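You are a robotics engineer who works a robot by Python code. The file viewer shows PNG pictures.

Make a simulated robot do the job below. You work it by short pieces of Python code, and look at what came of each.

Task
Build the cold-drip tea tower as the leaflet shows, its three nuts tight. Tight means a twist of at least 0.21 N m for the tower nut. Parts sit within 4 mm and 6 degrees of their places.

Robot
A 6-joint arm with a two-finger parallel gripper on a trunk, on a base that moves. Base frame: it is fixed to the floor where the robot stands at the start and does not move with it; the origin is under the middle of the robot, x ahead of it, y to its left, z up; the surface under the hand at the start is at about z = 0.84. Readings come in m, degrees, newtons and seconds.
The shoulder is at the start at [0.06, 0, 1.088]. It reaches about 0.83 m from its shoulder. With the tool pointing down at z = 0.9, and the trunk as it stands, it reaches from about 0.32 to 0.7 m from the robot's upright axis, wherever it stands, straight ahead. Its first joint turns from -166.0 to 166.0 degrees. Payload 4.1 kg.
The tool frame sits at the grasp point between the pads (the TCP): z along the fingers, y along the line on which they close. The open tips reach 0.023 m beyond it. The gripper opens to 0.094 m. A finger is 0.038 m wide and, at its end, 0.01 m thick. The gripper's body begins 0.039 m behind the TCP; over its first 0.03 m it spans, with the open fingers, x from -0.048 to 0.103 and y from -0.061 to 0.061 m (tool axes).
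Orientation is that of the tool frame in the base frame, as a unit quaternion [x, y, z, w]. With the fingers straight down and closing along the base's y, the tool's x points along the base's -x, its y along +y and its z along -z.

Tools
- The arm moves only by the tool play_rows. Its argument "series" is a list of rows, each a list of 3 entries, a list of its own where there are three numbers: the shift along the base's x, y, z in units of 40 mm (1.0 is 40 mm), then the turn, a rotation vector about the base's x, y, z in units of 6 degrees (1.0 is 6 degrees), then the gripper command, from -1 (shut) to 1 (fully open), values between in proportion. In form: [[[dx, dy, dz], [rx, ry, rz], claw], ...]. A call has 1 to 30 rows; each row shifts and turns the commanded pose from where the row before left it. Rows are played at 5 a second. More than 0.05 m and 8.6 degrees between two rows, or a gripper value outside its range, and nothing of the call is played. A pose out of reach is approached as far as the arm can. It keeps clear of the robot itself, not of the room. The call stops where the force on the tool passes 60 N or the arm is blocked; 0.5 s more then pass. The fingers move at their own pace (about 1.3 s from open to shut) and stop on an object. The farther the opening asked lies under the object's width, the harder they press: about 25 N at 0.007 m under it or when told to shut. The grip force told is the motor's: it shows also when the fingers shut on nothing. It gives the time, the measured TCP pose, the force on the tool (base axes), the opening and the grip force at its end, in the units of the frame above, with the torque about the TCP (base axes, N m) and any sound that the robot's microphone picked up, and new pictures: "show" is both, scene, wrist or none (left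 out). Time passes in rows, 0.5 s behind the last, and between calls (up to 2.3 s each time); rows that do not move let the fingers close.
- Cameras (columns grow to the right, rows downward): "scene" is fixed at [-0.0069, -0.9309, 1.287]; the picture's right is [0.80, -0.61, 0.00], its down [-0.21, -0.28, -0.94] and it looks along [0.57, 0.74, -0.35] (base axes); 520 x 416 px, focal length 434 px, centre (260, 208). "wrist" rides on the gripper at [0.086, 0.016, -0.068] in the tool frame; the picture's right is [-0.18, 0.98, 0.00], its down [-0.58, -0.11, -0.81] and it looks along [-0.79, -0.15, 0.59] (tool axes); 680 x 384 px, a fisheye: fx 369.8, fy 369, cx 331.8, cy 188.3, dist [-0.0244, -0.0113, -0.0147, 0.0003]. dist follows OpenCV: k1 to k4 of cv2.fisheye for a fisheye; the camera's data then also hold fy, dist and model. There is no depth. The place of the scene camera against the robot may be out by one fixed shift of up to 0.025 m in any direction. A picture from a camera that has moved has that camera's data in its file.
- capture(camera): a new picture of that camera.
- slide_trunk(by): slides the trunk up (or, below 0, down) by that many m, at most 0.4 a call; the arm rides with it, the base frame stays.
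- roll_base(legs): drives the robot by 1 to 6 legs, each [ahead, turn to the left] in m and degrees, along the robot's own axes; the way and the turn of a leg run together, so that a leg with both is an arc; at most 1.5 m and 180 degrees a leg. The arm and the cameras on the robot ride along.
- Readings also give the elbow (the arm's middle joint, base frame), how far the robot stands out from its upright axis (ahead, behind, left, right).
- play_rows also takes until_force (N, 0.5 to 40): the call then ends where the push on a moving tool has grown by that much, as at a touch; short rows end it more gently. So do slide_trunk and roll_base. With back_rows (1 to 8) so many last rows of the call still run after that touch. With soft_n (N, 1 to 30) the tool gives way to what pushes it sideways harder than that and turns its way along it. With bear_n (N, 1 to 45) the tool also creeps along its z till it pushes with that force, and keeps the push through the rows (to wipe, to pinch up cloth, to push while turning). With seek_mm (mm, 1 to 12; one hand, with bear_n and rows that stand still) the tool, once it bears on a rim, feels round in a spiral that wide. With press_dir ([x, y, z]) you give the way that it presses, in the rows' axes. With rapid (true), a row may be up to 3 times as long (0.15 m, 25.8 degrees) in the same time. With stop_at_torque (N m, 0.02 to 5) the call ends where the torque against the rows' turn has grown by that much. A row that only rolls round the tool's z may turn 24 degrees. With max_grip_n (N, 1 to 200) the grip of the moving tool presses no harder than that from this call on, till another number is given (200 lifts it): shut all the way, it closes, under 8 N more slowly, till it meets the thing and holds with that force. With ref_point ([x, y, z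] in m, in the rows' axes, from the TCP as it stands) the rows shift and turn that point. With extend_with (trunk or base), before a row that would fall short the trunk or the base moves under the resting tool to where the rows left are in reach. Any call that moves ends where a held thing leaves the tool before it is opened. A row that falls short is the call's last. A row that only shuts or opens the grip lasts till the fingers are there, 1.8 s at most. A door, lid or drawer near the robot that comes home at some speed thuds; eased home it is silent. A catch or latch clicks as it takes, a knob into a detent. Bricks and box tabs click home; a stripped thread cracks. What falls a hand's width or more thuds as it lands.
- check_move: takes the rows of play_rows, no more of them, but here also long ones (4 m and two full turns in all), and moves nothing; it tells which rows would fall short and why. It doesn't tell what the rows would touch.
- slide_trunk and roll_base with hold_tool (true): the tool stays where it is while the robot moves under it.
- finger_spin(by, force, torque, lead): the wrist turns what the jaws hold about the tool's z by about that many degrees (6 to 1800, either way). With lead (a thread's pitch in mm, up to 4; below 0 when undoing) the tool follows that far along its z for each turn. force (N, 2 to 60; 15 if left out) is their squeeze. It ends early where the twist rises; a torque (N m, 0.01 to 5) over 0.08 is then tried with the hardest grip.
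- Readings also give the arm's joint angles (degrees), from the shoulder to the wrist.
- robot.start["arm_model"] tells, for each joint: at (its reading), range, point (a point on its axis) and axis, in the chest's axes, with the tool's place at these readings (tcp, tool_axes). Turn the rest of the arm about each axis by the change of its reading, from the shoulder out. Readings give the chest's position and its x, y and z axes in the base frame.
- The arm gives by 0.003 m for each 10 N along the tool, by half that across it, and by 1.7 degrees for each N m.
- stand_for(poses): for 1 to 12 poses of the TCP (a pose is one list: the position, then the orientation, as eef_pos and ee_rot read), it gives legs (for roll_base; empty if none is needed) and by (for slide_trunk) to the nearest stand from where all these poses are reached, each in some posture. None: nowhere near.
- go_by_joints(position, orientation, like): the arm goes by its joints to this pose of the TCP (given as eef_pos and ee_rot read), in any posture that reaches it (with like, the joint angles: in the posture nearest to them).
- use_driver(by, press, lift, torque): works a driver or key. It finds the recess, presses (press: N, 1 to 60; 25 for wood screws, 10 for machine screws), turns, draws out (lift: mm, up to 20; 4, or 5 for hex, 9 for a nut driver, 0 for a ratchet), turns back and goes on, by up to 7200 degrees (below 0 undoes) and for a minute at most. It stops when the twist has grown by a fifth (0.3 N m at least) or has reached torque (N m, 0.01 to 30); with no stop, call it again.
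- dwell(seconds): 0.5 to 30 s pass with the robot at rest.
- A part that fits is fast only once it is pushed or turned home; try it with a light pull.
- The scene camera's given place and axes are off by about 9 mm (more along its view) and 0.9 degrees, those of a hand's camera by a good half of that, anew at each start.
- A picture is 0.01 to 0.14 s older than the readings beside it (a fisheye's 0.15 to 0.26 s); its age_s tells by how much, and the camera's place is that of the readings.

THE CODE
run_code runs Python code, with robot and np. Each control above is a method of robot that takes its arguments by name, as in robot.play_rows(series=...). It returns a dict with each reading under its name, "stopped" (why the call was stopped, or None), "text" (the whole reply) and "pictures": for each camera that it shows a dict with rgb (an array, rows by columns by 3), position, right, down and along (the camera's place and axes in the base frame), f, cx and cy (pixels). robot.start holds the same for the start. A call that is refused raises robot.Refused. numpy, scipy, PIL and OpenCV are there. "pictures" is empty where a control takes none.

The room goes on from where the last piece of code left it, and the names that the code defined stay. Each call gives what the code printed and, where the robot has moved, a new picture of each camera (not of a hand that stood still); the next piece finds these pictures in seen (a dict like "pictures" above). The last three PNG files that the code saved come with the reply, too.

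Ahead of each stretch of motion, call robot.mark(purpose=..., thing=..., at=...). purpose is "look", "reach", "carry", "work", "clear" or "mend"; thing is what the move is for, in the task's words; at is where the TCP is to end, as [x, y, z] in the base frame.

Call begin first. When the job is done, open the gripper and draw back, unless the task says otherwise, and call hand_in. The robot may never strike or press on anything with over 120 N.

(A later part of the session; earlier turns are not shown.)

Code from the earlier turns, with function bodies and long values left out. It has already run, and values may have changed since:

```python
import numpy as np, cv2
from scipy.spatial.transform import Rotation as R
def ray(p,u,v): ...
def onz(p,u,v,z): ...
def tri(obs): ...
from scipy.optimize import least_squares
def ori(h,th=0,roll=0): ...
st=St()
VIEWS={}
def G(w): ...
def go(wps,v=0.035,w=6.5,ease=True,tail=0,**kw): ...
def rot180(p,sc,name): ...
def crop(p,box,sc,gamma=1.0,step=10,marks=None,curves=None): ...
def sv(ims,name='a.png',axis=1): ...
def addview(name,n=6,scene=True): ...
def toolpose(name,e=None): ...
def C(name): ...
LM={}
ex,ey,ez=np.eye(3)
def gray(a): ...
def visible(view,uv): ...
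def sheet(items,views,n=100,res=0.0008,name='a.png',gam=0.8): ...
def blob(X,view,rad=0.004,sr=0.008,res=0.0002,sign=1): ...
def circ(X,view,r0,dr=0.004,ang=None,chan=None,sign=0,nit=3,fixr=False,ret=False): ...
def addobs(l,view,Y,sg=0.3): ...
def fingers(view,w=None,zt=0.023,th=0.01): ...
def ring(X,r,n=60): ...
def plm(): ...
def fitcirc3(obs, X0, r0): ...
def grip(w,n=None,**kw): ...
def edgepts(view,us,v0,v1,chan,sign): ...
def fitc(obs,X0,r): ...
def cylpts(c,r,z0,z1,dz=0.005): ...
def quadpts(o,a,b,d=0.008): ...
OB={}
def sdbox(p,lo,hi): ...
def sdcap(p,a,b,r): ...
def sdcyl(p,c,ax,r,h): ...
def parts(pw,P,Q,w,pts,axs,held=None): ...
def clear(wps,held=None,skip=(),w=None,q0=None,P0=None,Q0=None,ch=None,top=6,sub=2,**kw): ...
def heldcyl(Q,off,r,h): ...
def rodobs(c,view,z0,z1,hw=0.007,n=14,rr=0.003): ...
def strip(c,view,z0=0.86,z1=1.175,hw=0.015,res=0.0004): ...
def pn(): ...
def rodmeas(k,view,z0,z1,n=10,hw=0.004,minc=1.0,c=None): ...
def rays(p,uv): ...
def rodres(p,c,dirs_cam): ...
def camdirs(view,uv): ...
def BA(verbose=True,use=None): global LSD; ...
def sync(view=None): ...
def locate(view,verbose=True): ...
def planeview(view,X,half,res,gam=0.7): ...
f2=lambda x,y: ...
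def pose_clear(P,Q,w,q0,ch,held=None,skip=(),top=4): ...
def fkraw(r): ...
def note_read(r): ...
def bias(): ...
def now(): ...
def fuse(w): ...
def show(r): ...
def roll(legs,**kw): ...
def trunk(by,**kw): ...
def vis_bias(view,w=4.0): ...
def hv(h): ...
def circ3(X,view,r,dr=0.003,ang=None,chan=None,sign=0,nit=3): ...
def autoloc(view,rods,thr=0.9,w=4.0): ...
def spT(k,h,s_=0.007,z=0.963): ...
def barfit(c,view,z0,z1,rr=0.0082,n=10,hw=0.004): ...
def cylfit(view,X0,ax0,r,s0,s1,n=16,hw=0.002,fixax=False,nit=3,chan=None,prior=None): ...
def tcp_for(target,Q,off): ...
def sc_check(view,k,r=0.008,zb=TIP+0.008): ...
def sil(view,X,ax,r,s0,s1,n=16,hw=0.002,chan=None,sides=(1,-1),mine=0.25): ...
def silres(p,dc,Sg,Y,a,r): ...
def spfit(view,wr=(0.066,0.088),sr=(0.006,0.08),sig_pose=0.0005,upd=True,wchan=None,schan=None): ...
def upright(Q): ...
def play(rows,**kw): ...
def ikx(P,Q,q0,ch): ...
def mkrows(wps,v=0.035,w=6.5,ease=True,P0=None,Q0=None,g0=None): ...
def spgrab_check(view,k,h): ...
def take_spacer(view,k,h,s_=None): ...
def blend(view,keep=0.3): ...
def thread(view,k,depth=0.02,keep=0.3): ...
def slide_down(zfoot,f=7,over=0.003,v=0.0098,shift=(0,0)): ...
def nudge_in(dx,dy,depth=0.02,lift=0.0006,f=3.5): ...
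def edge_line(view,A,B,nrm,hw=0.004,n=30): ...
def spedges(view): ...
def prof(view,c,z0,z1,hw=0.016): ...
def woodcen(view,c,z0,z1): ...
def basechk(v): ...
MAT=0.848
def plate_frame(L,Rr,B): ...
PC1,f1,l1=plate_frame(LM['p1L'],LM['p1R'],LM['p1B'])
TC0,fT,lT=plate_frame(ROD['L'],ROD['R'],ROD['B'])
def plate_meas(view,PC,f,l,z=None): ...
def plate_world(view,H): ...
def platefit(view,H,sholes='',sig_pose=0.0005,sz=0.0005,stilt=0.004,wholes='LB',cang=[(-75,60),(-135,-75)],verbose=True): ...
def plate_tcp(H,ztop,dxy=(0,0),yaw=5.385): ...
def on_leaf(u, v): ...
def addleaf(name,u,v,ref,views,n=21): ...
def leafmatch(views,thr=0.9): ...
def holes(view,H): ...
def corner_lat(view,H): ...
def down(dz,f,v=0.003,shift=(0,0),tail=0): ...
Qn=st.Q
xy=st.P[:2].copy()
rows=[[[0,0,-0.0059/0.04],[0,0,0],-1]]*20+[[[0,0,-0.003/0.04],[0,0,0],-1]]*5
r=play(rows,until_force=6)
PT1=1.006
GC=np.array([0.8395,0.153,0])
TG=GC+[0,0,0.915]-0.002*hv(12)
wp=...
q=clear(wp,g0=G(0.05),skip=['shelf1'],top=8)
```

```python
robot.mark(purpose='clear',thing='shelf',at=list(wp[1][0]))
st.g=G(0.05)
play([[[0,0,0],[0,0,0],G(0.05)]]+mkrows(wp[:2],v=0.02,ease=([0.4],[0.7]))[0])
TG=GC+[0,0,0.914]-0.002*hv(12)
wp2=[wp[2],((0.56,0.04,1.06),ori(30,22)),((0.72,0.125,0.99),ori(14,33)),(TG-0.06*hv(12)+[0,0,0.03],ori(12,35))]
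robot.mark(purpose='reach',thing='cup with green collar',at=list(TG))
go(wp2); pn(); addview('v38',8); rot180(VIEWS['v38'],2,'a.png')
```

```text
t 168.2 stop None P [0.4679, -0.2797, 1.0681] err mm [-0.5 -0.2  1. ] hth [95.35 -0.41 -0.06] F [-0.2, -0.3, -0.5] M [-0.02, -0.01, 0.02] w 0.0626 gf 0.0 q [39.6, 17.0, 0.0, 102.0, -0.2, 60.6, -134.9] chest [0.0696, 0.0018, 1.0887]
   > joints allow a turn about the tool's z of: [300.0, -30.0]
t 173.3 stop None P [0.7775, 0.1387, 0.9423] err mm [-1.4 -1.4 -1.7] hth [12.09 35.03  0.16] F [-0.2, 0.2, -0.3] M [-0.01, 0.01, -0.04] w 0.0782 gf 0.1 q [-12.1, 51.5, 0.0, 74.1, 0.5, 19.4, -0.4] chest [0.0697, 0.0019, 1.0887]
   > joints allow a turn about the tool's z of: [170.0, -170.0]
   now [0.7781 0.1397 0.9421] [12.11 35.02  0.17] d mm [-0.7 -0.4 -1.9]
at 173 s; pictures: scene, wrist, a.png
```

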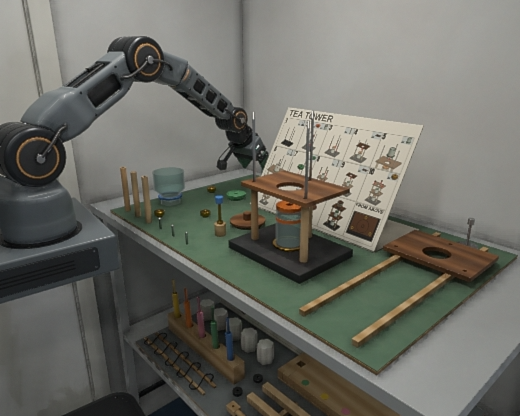

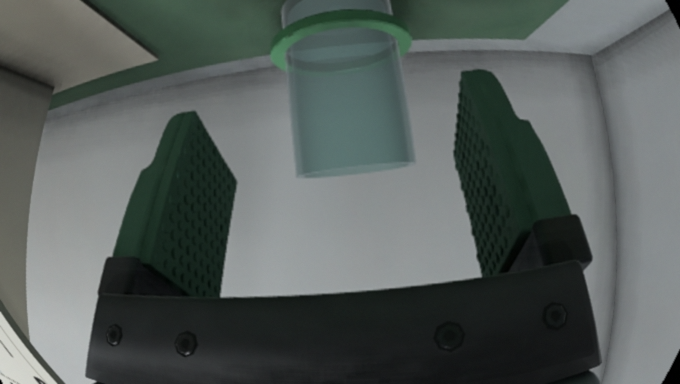

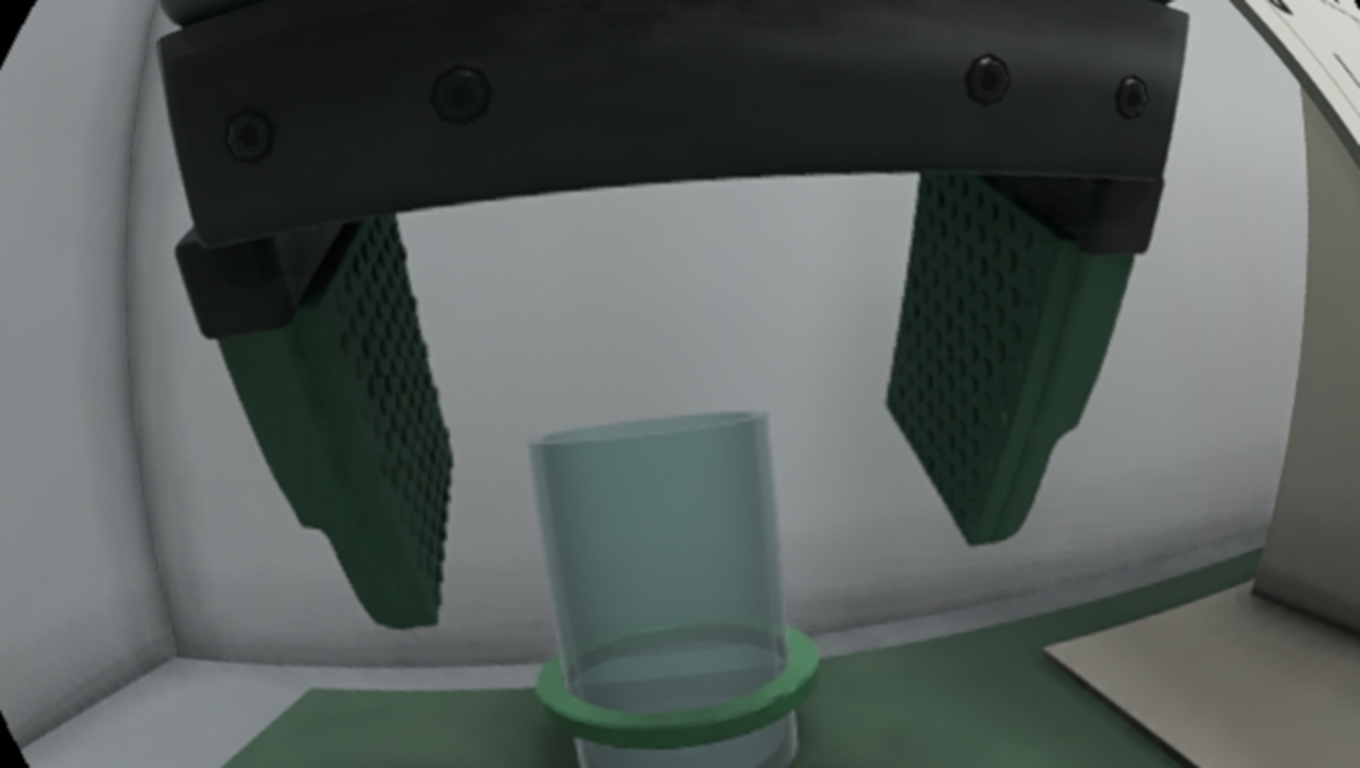

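```python
def multisil(c,r,specs,hw=0.004,nit=2):
    c=np.array(c,float)
    for it in range(nit):
        D=[]
        for v,z0,z1,sides in specs:
            uv,sg=sil(v,np.r_[c[:2],0],ez,r,z0,z1,10,hw=hw,sides=sides); 
            if len(uv): D.append((v,C(v),camdirs(v,uv),sg,np.linalg.norm(C(v)['position'][:2]-c[:2])))
        f=lambda x:np.concatenate([silres(p,dc,sg,np.r_[x[:2],0],ez,x[2])/(0.3+d) for v,p,dc,sg,d in D])
        sol=least_squares(f,np.r_[c[:2],r],x_scale=0.001,loss='cauchy',f_scale=0.5); c[:2]=sol.x[:2]; r=sol.x[2]; hw=max(hw*0.6,0.0015)
    print(c,round(r,4),[(v,len(sg),round(float(np.median(silres(p,dc,sg,np.r_[c[:2],0],ez,r)*sg)),2),round(float(np.mean(silres(p,dc,sg,np.r_[c[:2],0],ez,r))),2)) for v,p,dc,sg,d in D]); return c,r
GC,GR=multisil(GC,0.0265,[('v38',0.89,0.928,(1,-1)),('v3',0.89,0.928,(1,-1)),('g_carafe',0.89,0.928,(1,-1)),('v18',0.89,0.928,(1,-1)),('v21',0.89,0.928,(1,-1))])
for z in (0.872,0.875): print(circ(GC+[0,0,z],'v38',0.034,0.003,chan=(-1,2,-1),sign=-1,ang=[(70,130),(250,310)]))
cur=[ring(GC+[0,0,0.9335],GR),ring(GC+[0,0,0.875],0.034),ring(GC+[0,0,0.870],0.034)]
sv(crop(C('v38'),(260,0,430,190),5,0.8,curves=cur))
```

```text
[0.8475 0.156  0.    ] 0.0277 [('v38', 20, 0.16, 0.21), ('v3', 20, -0.66, 0.45), ('g_carafe', 20, -0.0, -0.32), ('v18', 20, -0.61, 0.64), ('v21', 20, -0.44, -1.11)]
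(array([0.8483, 0.1564, 0.872 ]), np.float64(0.03558969207618055), 0.16, 39)
(array([0.8415, 0.1554, 0.875 ]), np.float64(0.034189920100904), 0.14, 38)
at 173 s; pictures: a.png
```

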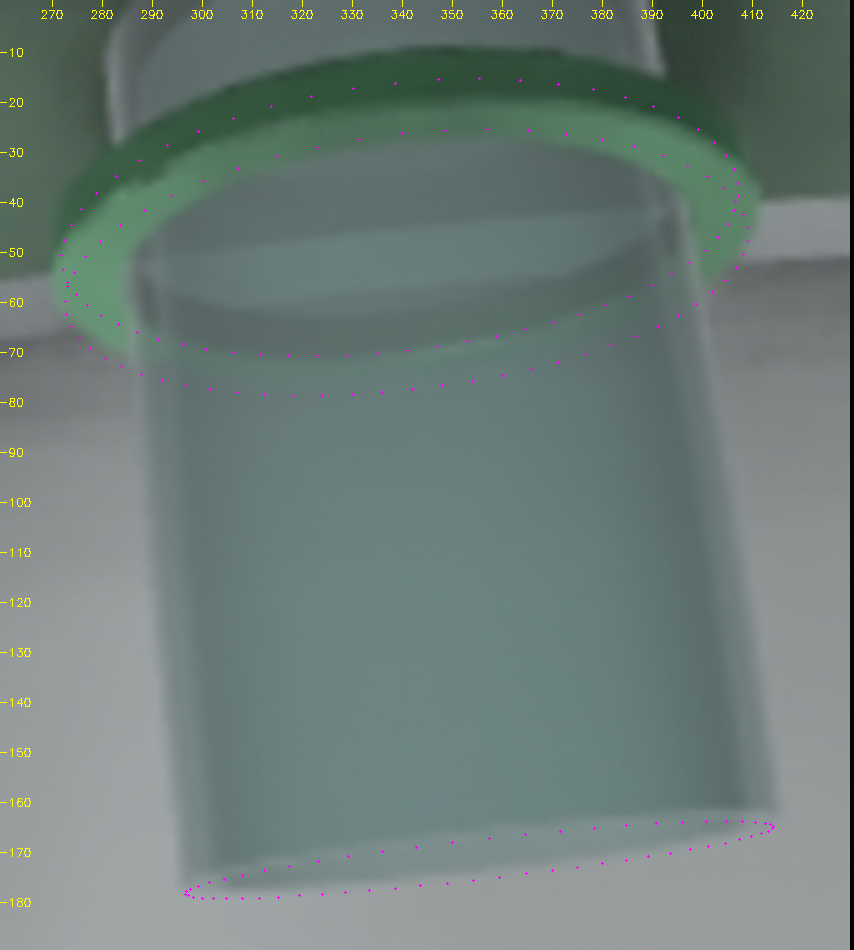

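```python
def bearings(obs):
    A=[];b=[];out=[]
    for v,(u1,v1),(u2,v2) in obs:
        p=C(v); o,d1=ray(p,u1,v1);_,d2=ray(p,u2,v2); d1=d1[:2]/np.linalg.norm(d1[:2]); d2=d2[:2]/np.linalg.norm(d2[:2]); m=(d1+d2)/np.linalg.norm(d1+d2); n=np.array([-m[1],m[0]]); A.append(n); b.append(n@o[:2]); out.append((o[:2],np.arccos(d1@d2)/2))
    c=np.linalg.lstsq(np.array(A),np.array(b),rcond=None)[0]; print(c,'res',np.round((np.array(A)@c-b)*1000,1),'r',[round(float(np.linalg.norm(c-o)*np.sin(a))*1000,1) for o,a in out]); return c
sv([crop(C('v8'),(170,50,280,190),6,0.8),crop(C('v9'),(60,130,170,270),6,0.8)])
```

```text
at 173 s; pictures: a.png
```

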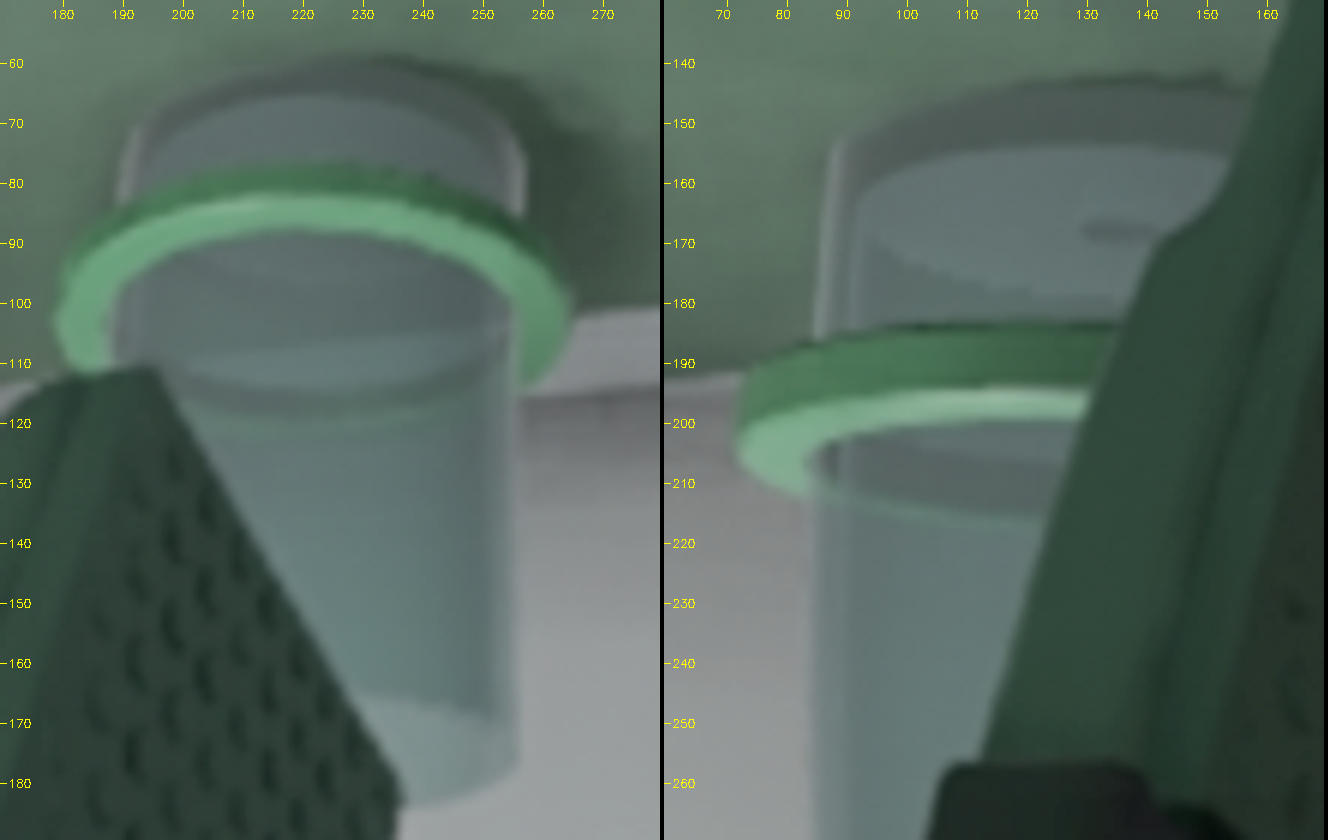

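```python
c=bearings([('v38',(270,56),(411.8,40)),('v8',(178.6,103),(265,100)),('v3',(71.3,142),(124,144.5)),('g_carafe',(29.8,206),(87.8,210))])
for v,uv in [('v9',(71.7,203)),('v9',(84.2,240)),('v38',(296,176)),('v38',(415.3,162)),('v8',(256.3,170))]:
    o,d=ray(C(v),*uv); d2=d[:2]/np.linalg.norm(d[:2]); print(v,round(float(np.cross(np.r_[d2,0],np.r_[c-o[:2],0])[2])*1000,1),'z',round(float(o[2]+d[2]/np.linalg.norm(d[:2])*((c-o[:2])@d2)),4))
for v,uv,rr in [('v38',(352,19.5),0.035),('v38',(354,9),0.035),('v9',(117,194),0.035),('v9',(122,183),0.035),('v9',(135,143),0.027),('v9',(135,154),0.024)]:
    o,d=ray(C(v),*uv); print(v,uv,round(float(o[2]+d[2]/np.linalg.norm(d[:2])*(np.linalg.norm(c-o[:2])-rr)),4))
```

```text
[0.846  0.1556] res [-0.6  0.2 -0.   0.4] r [35.1, 35.2, 34.4, 34.7]
v9 34.7 z 0.8742
v9 27.3 z 0.8921
v38 27.5 z 0.9326
v38 -28.3 z 0.9324
v8 -27.8 z 0.9304
v38 (352, 19.5) 0.8739
v38 (354, 9) 0.8689
v9 (117, 194) 0.8746
v9 (122, 183) 0.8698
v9 (135, 143) 0.8486
v9 (135, 154) 0.853
at 173 s; pictures: none, as the robot has not moved
```

```python
GC=np.array([0.8455,0.1555,0]); OB['gcup']=cylpts(GC,0.0275,MAT,0.9325); TG=GC+[0,0,0.912]-0.002*hv(12)
clear([(TG,None)],v=0.022,top=3)
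go([(TG,None)],v=0.022); pn(); grip(0.0,18); addview('g_cup',8)
v='g_cup'; P,Q=toolpose(v); print(P)
sv(crop(C(v),(200,0,470,300),4,0.8,curves=[ring(GC+[0,0,0.9325],0.0275),ring(GC+[0,0,0.874],0.035)]))
```

```text
8 rows; ik err 0 q end [-12.1  70.2   0.   43.7  -0.1  31.1   0.2] max dq [0.1 4.3 0.  7.  0.1 2.7 0.1] min [-12.1  51.5   0.   43.7  -0.1  19.6   0.1] max [-12.   70.2   0.   74.   -0.   31.1   0.2]
   [('rail', 'gcup', 8, 8), ('body', 'gcup', 8, 8), ('fing', 'gcup', 11, 4)]
t 175.1 stop None P [0.8437, 0.1544, 0.9106] err mm [ 0.2 -0.7 -1.4] hth [12.09 35.03  0.16] F [0.1, 0.4, 0.3] M [0.01, -0.02, -0.04] w 0.0782 gf 0.1 q [-12.1, 70.1, 0.0, 43.8, 0.2, 31.1, -0.1] chest [0.0696, 0.0019, 1.0887]
   > joints allow a turn about the tool's z of: [170.0, -170.0]
   now [0.8435 0.154  0.9113] [12.1  35.02  0.14] d mm [-0.  -1.1 -0.7]
t 177.3 stop None P [0.8452, 0.1551, 0.9118] err mm [ 1.7  0.  -0.2] hth [12.06 35.02  0.05] F [0.3, 0.5, 0.3] M [0.0, -0.01, -0.04] w 0.0553 gf 15.6 q [-12.1, 70.4, 0.0, 43.2, 0.2, 31.4, -0.1] chest [0.0696, 0.0019, 1.0887]
   > mean force: [0.0, 0.04, 0.13]
   > joints allow a turn about the tool's z of: [170.0, -170.0]
[0.8443 0.1544 0.9117]
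at 177 s; pictures: scene, wrist, a.png
```

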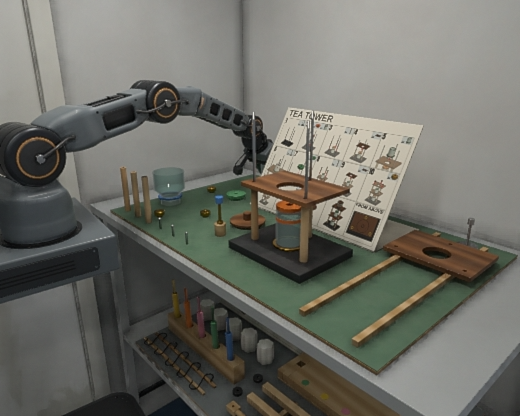

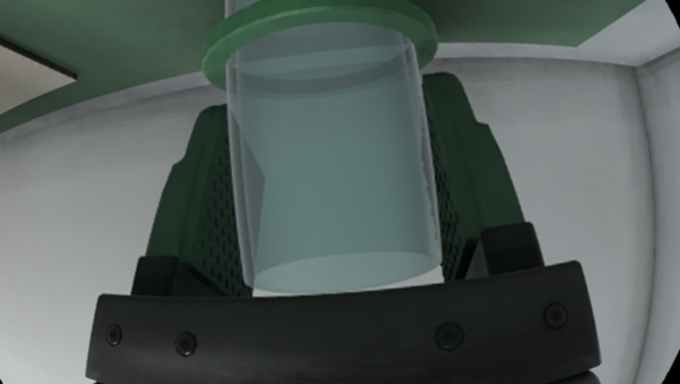

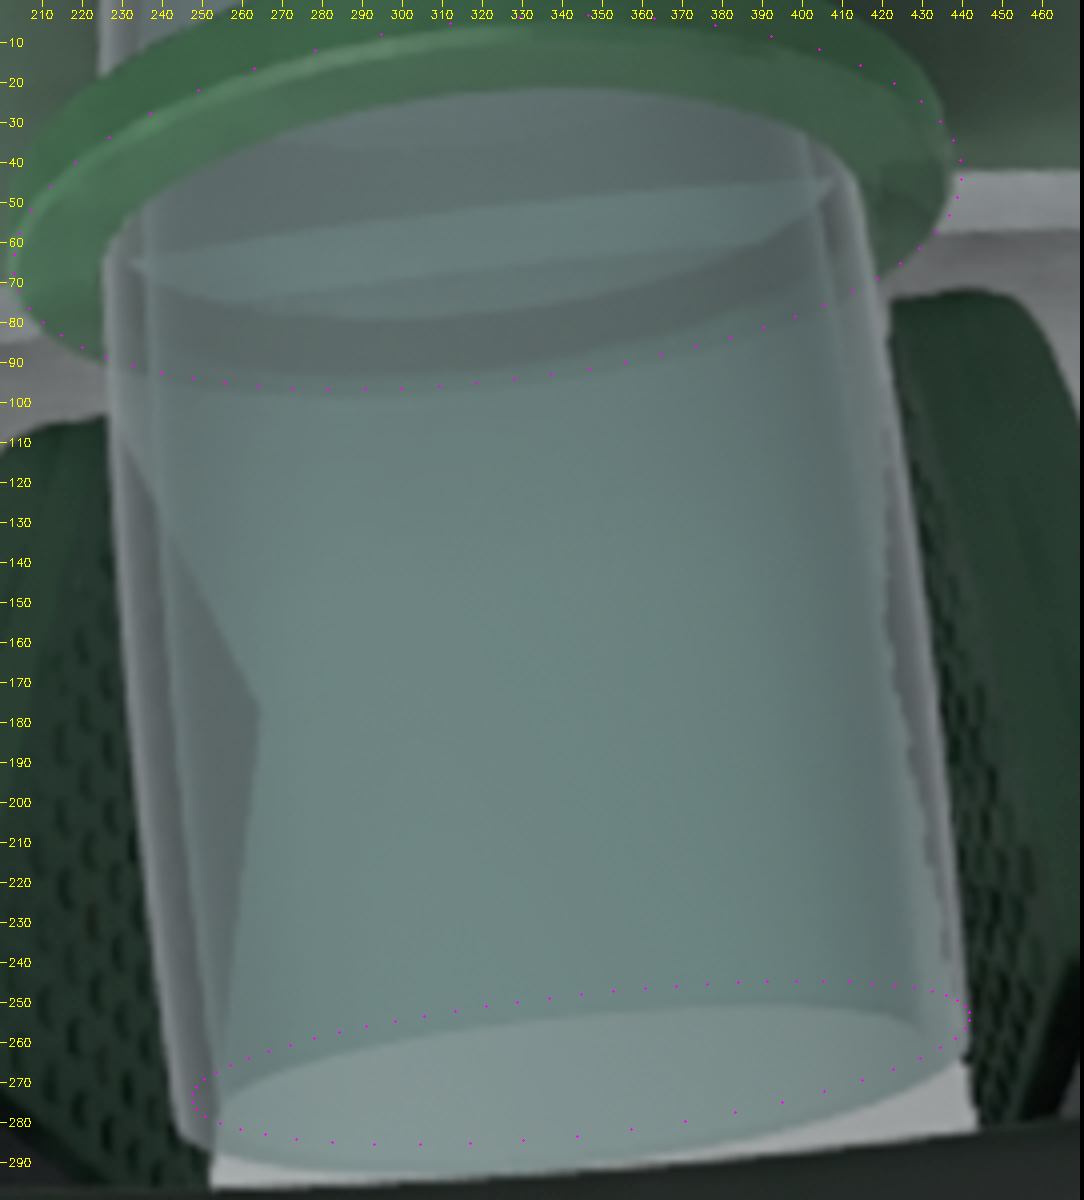

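```python
a=cylfit(v,GC+[0,0,0.9],ez,0.028,-0.015,0.028,hw=0.0012,fixax=True); print(a,(a[0]-P)@hv(12),(a[0]-P)@hv(102))
b=circ3(GC+[0,0,0.874],v,0.035,0.002,ang=[(-70,-30),(50,100),(150,215)]); print(b,(b[0]-P)@hv(12),(b[0]-P)@hv(102),b[0][2]-P[2])
print(fitc([(v,340,292),(v,300,292.5),(v,400,277),(v,244,282),(v,441,262)],GC+[0,0,0.934],0.028))
s_=0.0008; HOLD={'b':Q.inv().apply(s_*hv(12)+[0,0,-0.0628]),'ax':Q.inv().apply(ez)}; hc=(HOLD['b']+HOLD['ax']*0.0425,HOLD['ax'],0.035,0.0425); OB.pop('gcup')
Qc=upright(ori(6,35)); T=tcp_for(TC0+[0,0,PT1+0.006],Qc,HOLD['b']); print(T)
wp=[(st.P+[-0.004,-0.001,0.03],None),((0.72,0.125,1.03),None),((0.50,-0.06,1.10),ori(10,33)),((0.455,-0.21,1.105),ori(6,33)),((0.50,-0.277,1.095),Qc),(T+[-0.01,-0.001,0.008],None),(T,None)]
q=clear(wp,hc,w=0.0553,v=0.033,top=8); clear([(T-[0,0,0.028],None)],P0=T,Q0=Qc,q0=q,w=0.072); print(robot.check_move(series=mkrows(wp,v=0.033)[0])['text'])
```

```text
(array([0.8452, 0.1548, 0.9   ]), array([0., 0., 1.]), 0.039, 32) 0.0009608647707347017 0.0001548262006032149
(array([0.8455, 0.1548, 0.8745]), 0.11, 44) 0.0011761921491464627 7.907774404870878e-05 -0.03721544377476105
(array([0.8447, 0.1547, 0.9335]), array([1.9, 0.5, 2.5, 0.1, 0.6]))
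[ 0.5697 -0.2711  1.0748]
28 rows; ik err 0 q end [ 39.9  19.6   0.  103.   41.   39.1 -74.2] max dq [ 6.7  8.   0.  11.   4.4  3.1  7.5] min [-12.1 -10.4   0.   43.7  -0.2  19.5 -80.9] max [ 47.7  70.2   0.  133.2  42.   43.7   0.3]
   [('held', 'shelf1', 6, 28), ('held', 'rodB', 24, 28), ('held', 'spB', 25, 28), ('fing', 'rodR', 28, 28), ('body', 'rodR', 28, 28), ('rail', 'rodR', 29, 28), ('fing', 'rodL', 29, 24), ('body', 'rodL', 29, 25)]
6 rows; ik err 0 q end [ 39.9  22.1   0.  104.7  44.7  36.  -78.9] max dq [0.  0.8 0.  0.5 1.2 1.  1.5] min [ 39.9  19.6   0.  103.   41.   36.  -78.9] max [ 39.9  22.1   0.  104.7  44.7  39.1 -74.2]
   [('fing', 'shelf1', 11, 6), ('fing', 'rodR', 20, 0), ('rail', 'rodR', 20, 4), ('fing', 'rodL', 21, 4), ('rail', 'rodL', 21, 6), ('body', 'rodR', 28, 3)]
every row is in reach
at 177 s; pictures: scene, wrist
```

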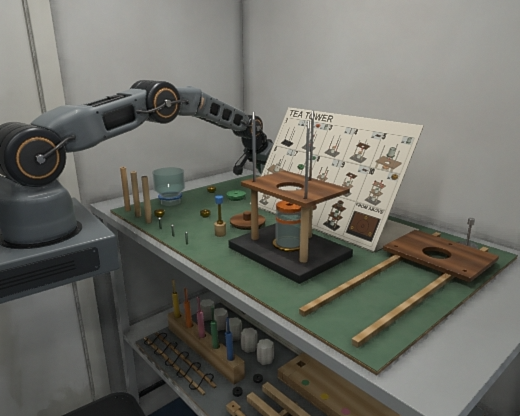

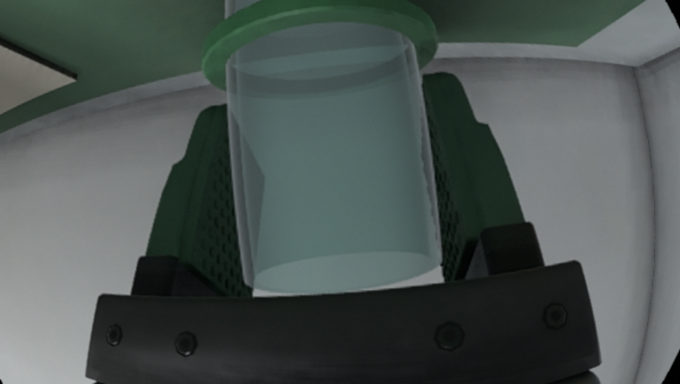

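```python
for vv in ['S:v38','S:g_cup']:
    a=circ(TC0+[0,0,PT1],vv,0.0288,0.003); print(a,np.round((a[0]-TC0)*1000,1))
print('ref (on table)',np.round((circ(PC1,'S',0.0288,0.003)[0]-PC1)*1000,1))
sv([crop(C('v37'),(325,255,370,295),14,0.8),crop(C('v37'),(55,190,100,230),14,0.8)])
HOLD['b']=Q.inv().apply(0.001*hv(12)+[0,0,-0.0628])
HC1=TC0+[-0.0006,0,0]; T=tcp_for(HC1+[0,0,PT1+0.006],Qc,HOLD['b'])
wp=wp[:-2]+[(T+[-0.01,-0.001,0.008],None),(T,None)]
robot.mark(purpose='carry',thing='cup with green collar',at=list(T-[0,0,0.027]))
go(wp,v=0.033,tail=1); pn(); addview('v39',8); P,Q=autoloc('v39',[('L',1.05,1.10),('R',1.05,1.10),('B',1.06,1.10)],w=3)
b=circ3(P+Q.apply(HOLD['b'])+[0,0,0.0256],'v39',0.035,0.002,ang=[(-70,-30),(50,100),(150,215)]); print(b,np.round((b[0]-HC1)*1000,1),np.round((P+Q.apply(HOLD['b'])-HC1)*1000,1))
```

```text
(array([ 0.5691, -0.2716,  1.006 ]), np.float64(0.028635328195688224), 0.37, 87) [  -1.4   -0.6 1006. ]
(array([ 0.5689, -0.2715,  1.006 ]), np.float64(0.028843390785770775), 0.43, 86) [  -1.6   -0.6 1006. ]
ref (on table) [-0.1  0.   0. ]
t 183.2 stop None P [0.5699, -0.2726, 1.0741] err mm [ 1.  -1.5 -0.7] hth [ 6.13 35.09 -0.01] F [0.5, -0.6, -1.5] M [0.01, -0.03, -0.02] w 0.0553 gf 14.6 q [39.9, 19.4, 0.0, 103.1, 41.0, 39.1, -74.3] chest [0.0697, 0.0018, 1.0887]
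   > joints allow a turn about the tool's z of: [240.0, -90.0]
   now [ 0.5697 -0.272   1.0746] [ 6.13 35.09  0.  ] d mm [ 0.7 -0.9 -0.2]
L v39 10 off [-0.2 -0.2 -0.2 -0.1 -0.1 -0.1 -0.1 -0.1 -0.1 -0.1] w 5.8
R v39 10 off [-0.1 -0.1 -0.1 -0.1 -0.1 -0.1 -0.1 -0.1 -0.1 -0.1] w 6.0
B v39 10 off [-0.1 -0.2 -0.2 -0.1 -0.1 -0.1 -0.1 -0.1 -0.1 -0.1] w 5.8
v39 n 22 3 P [ 0.5694 -0.2721  1.0756] [ 6.21 35.12  0.07] e [-0.1  0.1  1.2] [ 0.07 -0.03  0.08] sd [0.  0.1 0.3] cost 10.5 vs cmd [ 0.5 -1.   0.8]
   bias [ 0.1 -1.4 -1.1]
(array([ 0.5701, -0.2718,  1.0387]), 0.11, 48) [   0.1   -0.8 1038.7] [   0.6   -1.  1012.8]
at 183 s; pictures: scene, wrist, a.png
```

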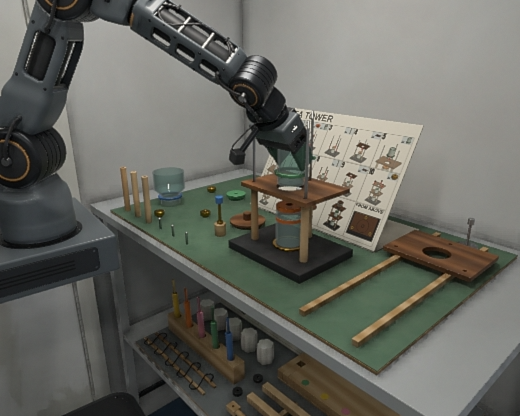

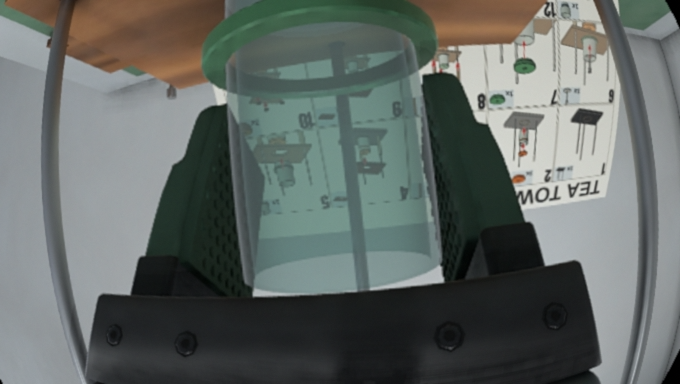

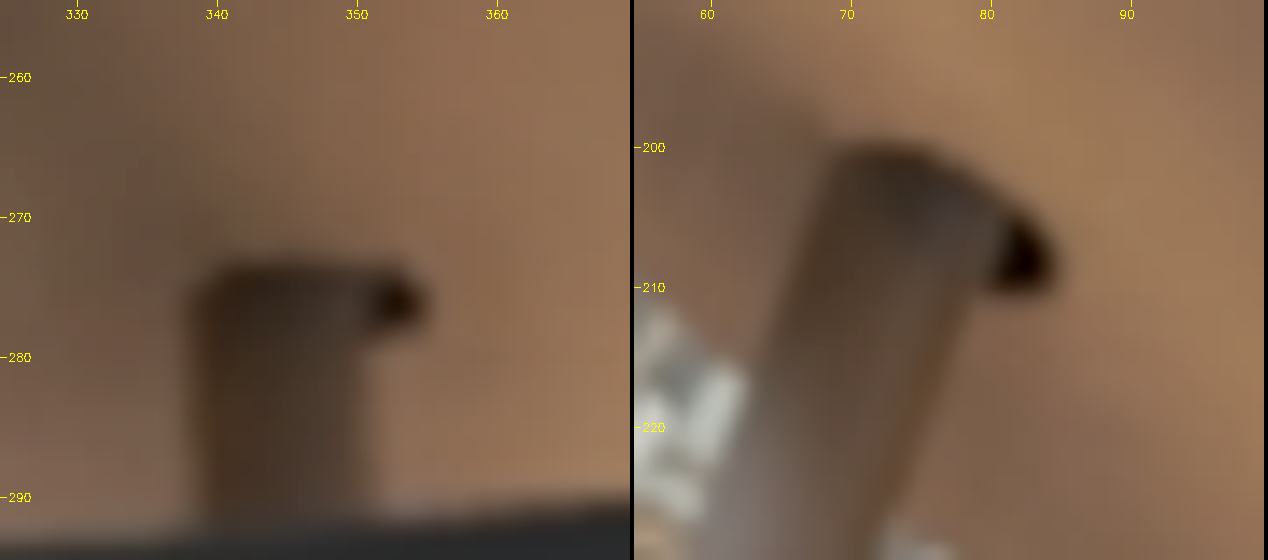

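```python
HC1=TC0+[-0.0008,0.0001,0]
r=down(0.033,4,shift=(-0.0003,0.0004)); print('cup foot',now()[0]+now()[1].apply(HOLD['b']))
```

```text
t 185.9 stop stopped in row 11: the force on the tool changed by as much as was asked; the commanded pose now lies on the row's line, as far along as the tool got P [0.5687, -0.2709, 1.0491] err mm [ 0.1 -0.2  7.3] hth [ 6.13 35.09 -0.01] F [0.0, 1.5, 1.4] M [-0.02, 0.02, -0.01] w 0.0553 gf 15.3 q [39.8, 21.5, 0.0, 105.0, 44.5, 36.1, -78.6] chest [0.0696, 0.0018, 1.0887]
   > joints allow a turn about the tool's z of: [250.0, -90.0]
   > stopped in row 11: the force on the tool changed by as much as was asked; the commanded pose now lies on the row's line, as far along as the tool got
   now [ 0.5691 -0.2707  1.0488] [ 6.11 35.08  0.01] d mm [ 0.4 -0.   0. ]
cup foot [ 0.5702 -0.2706  0.986 ]
at 186 s; pictures: scene, wrist
```

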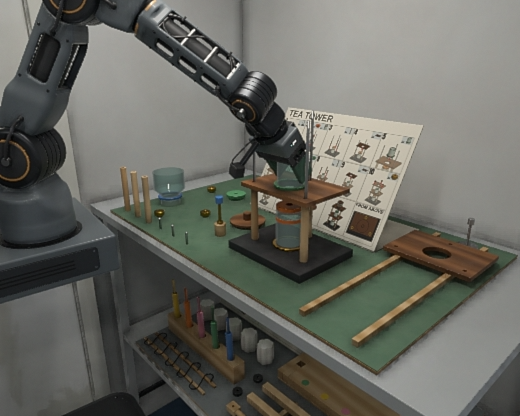

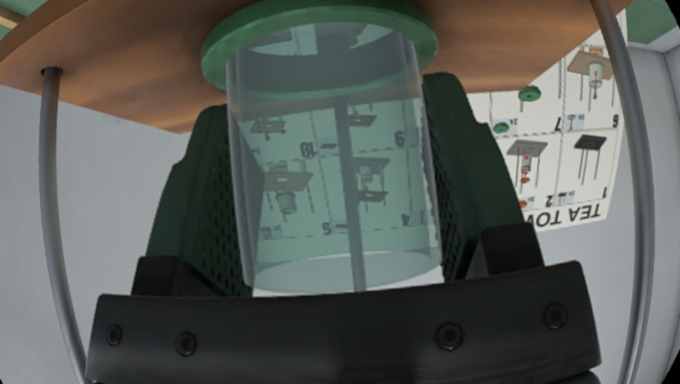

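```python
addview('v40',8); P,Q=autoloc('v40',[('L',1.025,1.08),('R',1.025,1.08),('B',1.035,1.075)],w=3)
b=circ3(P+Q.apply(HOLD['b'])+[0,0,0.0256],'v40',0.035,0.002,ang=[(-70,-30),(50,100),(150,215)]); print(b); CUP=b[0]*[1,1,0]
sv([crop(C('v17'),(175,20,215,80),12,0.8),crop(C('v16'),(175,5,215,65),12,0.8),crop(C('S'),(452,210,492,255),14,0.8)])
sv([crop(C('v0'),(245,230,285,280),12,0.8),crop(C('v10'),(150,130,195,180),12,0.8),crop(C('v2'),(372,135,412,165),14,0.8)],'b.png')
```

```text
L v40 10 off [0.1 0.1 0.1 0.1 0.2 0.1 0.1 0.1 0.2 0.2] w 5.8
R v40 10 off [-0.1 -0.1 -0.2 -0.2 -0.2 -0.2 -0.2 -0.2 -0.2 -0.3] w 6.0
B v40 10 off [ 0.1 -0.2  0.5  0.5  0.4  0.1  0.   0.   0.   0.1] w 5.9
v40 n 17 3 P [ 0.5693 -0.2707  1.0486] [ 6.2  35.08  0.04] e [ 0.2 -0.1  0.2] [0.02 0.   0.1 ] sd [0.1 0.1 0.3] cost 8.5 vs cmd [ 0.6 -0.1 -0.2]
   bias [ 0.1 -1.4 -1.1]
(array([ 0.5705, -0.2705,  1.0113]), 0.12, 40)
at 186 s; pictures: a.png, b.png
```

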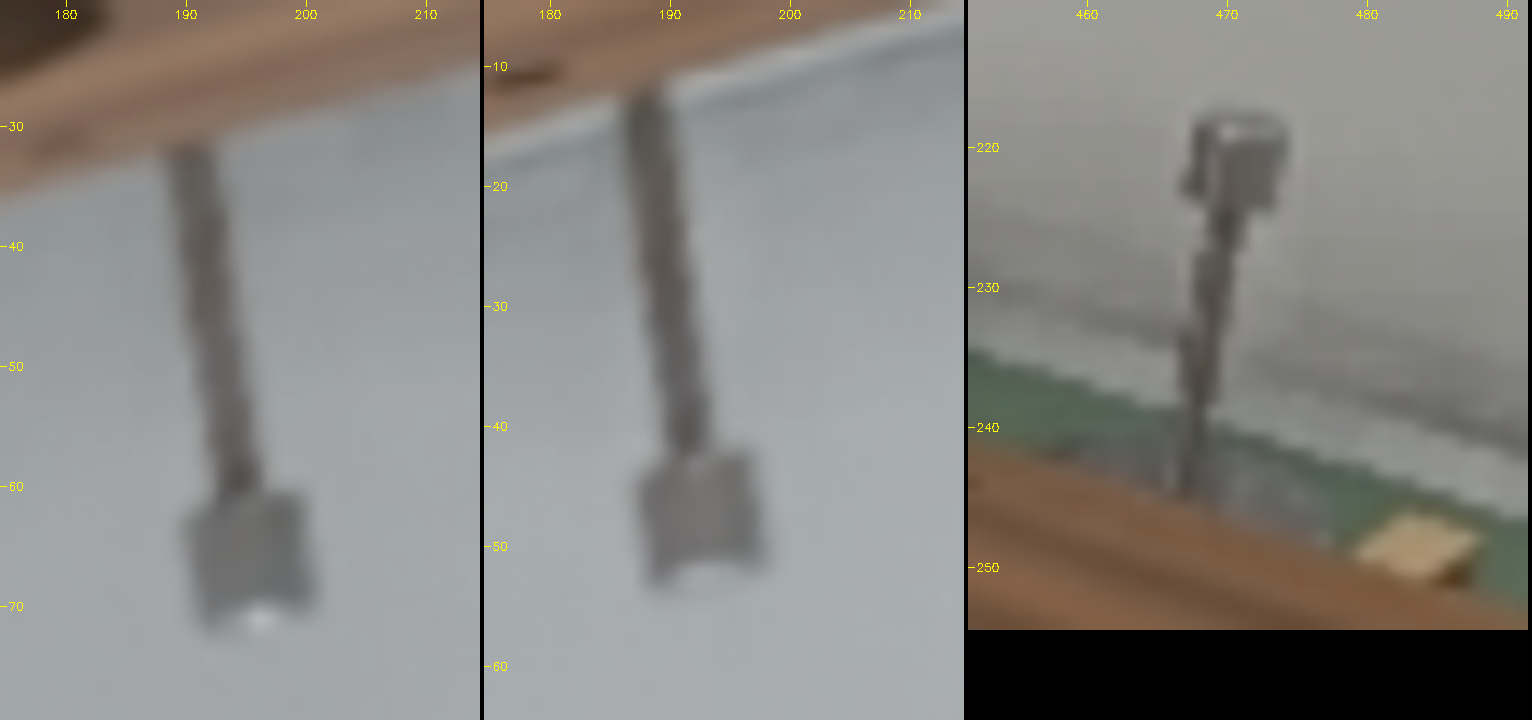

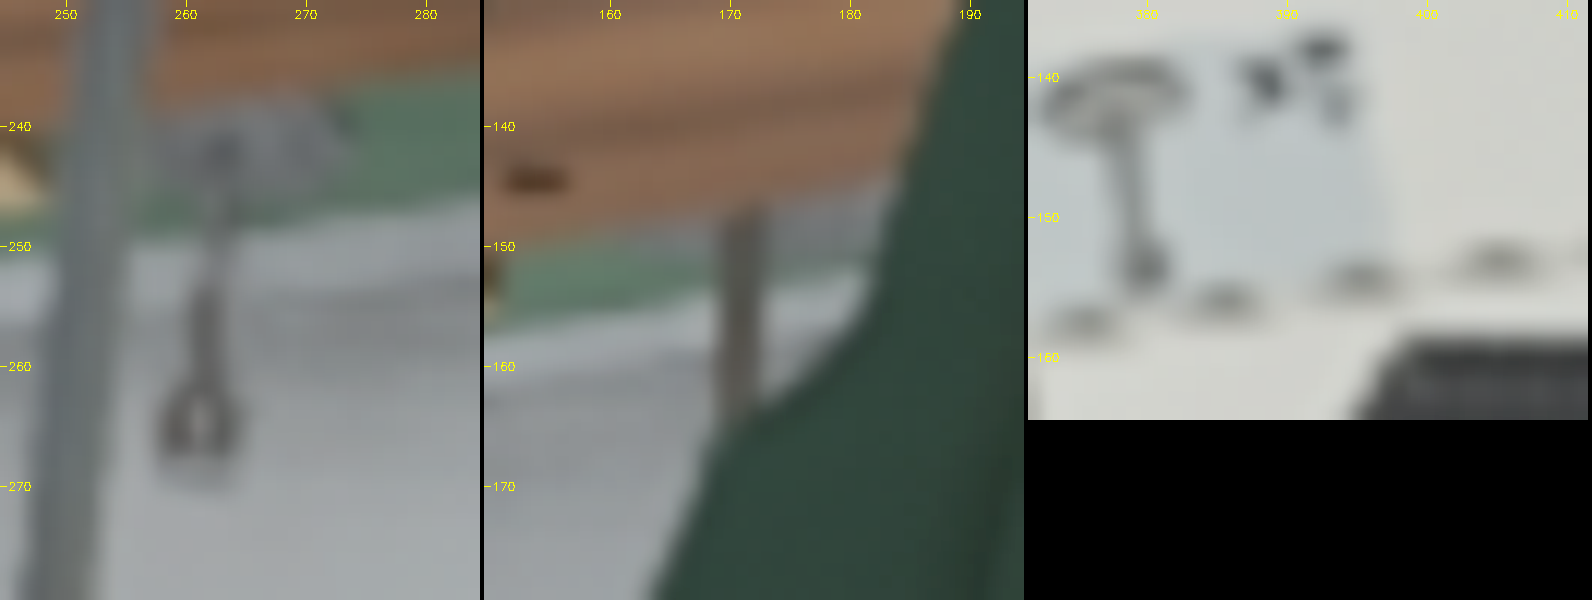

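```python
top=tri([(C('v17'),196,71.5),(C('v16'),193.3,52.7),(C('S'),471,218.6),(C('v0'),261,268.8)]); print('top',top)
print('knob bottom',tri([(C('v17'),194.6,61.6),(C('v16'),192,43.3),(C('S'),470.2,223.8)]))
KN=top[0]; print('knob dia',np.linalg.norm(KN-C('v17')['position'])*9.9/369.8)
for z in (0.850,0.852,0.854): print(z,onz(C('v0'),264.3,241.8,z),onz(C('v0'),273.5,241,z),onz(C('S'),477.5,246.5,z))
# table edge and legs
for uv in [(92,205),(150,245),(300,345),(400,410)]: print('edge',onz(C('S'),*uv,0.845))
for uv in [(516,255),(520,342),(470,416)]: print('right/back edge',onz(C('S'),*uv,0.845))
sv([crop(C('S:v40'),(0,190,260,416),4,0.55,step=20)],'a.png'); sv(crop(C('v33'),(440,0,680,260),4,0.55,step=20),'b.png'); sv(crop(C('v0'),(0,0,300,260),4,0.7,step=20),'c.png')
```

```text
top (array([ 0.9159, -0.4895,  0.9173]), [array([ 0.1, -0.3]), array([-0.2, -0.2]), array([-0. , -0.2]), array([-0.1,  0.1])])
knob bottom (array([ 0.9168, -0.4895,  0.9041]), [array([0.1, 0.1]), array([-0.1, -0.2]), array([ 0. , -0.1])])
knob dia 0.013356879904644903
0.85 [ 0.9232 -0.4904  0.85  ] [ 0.9228 -0.4692  0.85  ] [ 0.9325 -0.5074  0.85  ]
0.852 [ 0.9196 -0.489   0.852 ] [ 0.9192 -0.4679  0.852 ] [ 0.9282 -0.5094  0.852 ]
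0.854 [ 0.916  -0.4875  0.854 ] [ 0.9156 -0.4666  0.854 ] [ 0.9239 -0.5113  0.854 ]
edge [0.3207 0.325  0.845 ]
edge [ 0.3452 -0.0363  0.845 ]
edge [ 0.3839 -0.5194  0.845 ]
edge [ 0.4001 -0.6925  0.845 ]
right/back edge [ 0.9686 -0.5761  0.845 ]
right/back edge [ 0.6629 -0.7212  0.845 ]
right/back edge [ 0.462  -0.7511  0.845 ]
at 186 s; pictures: a.png, b.png, c.png
```

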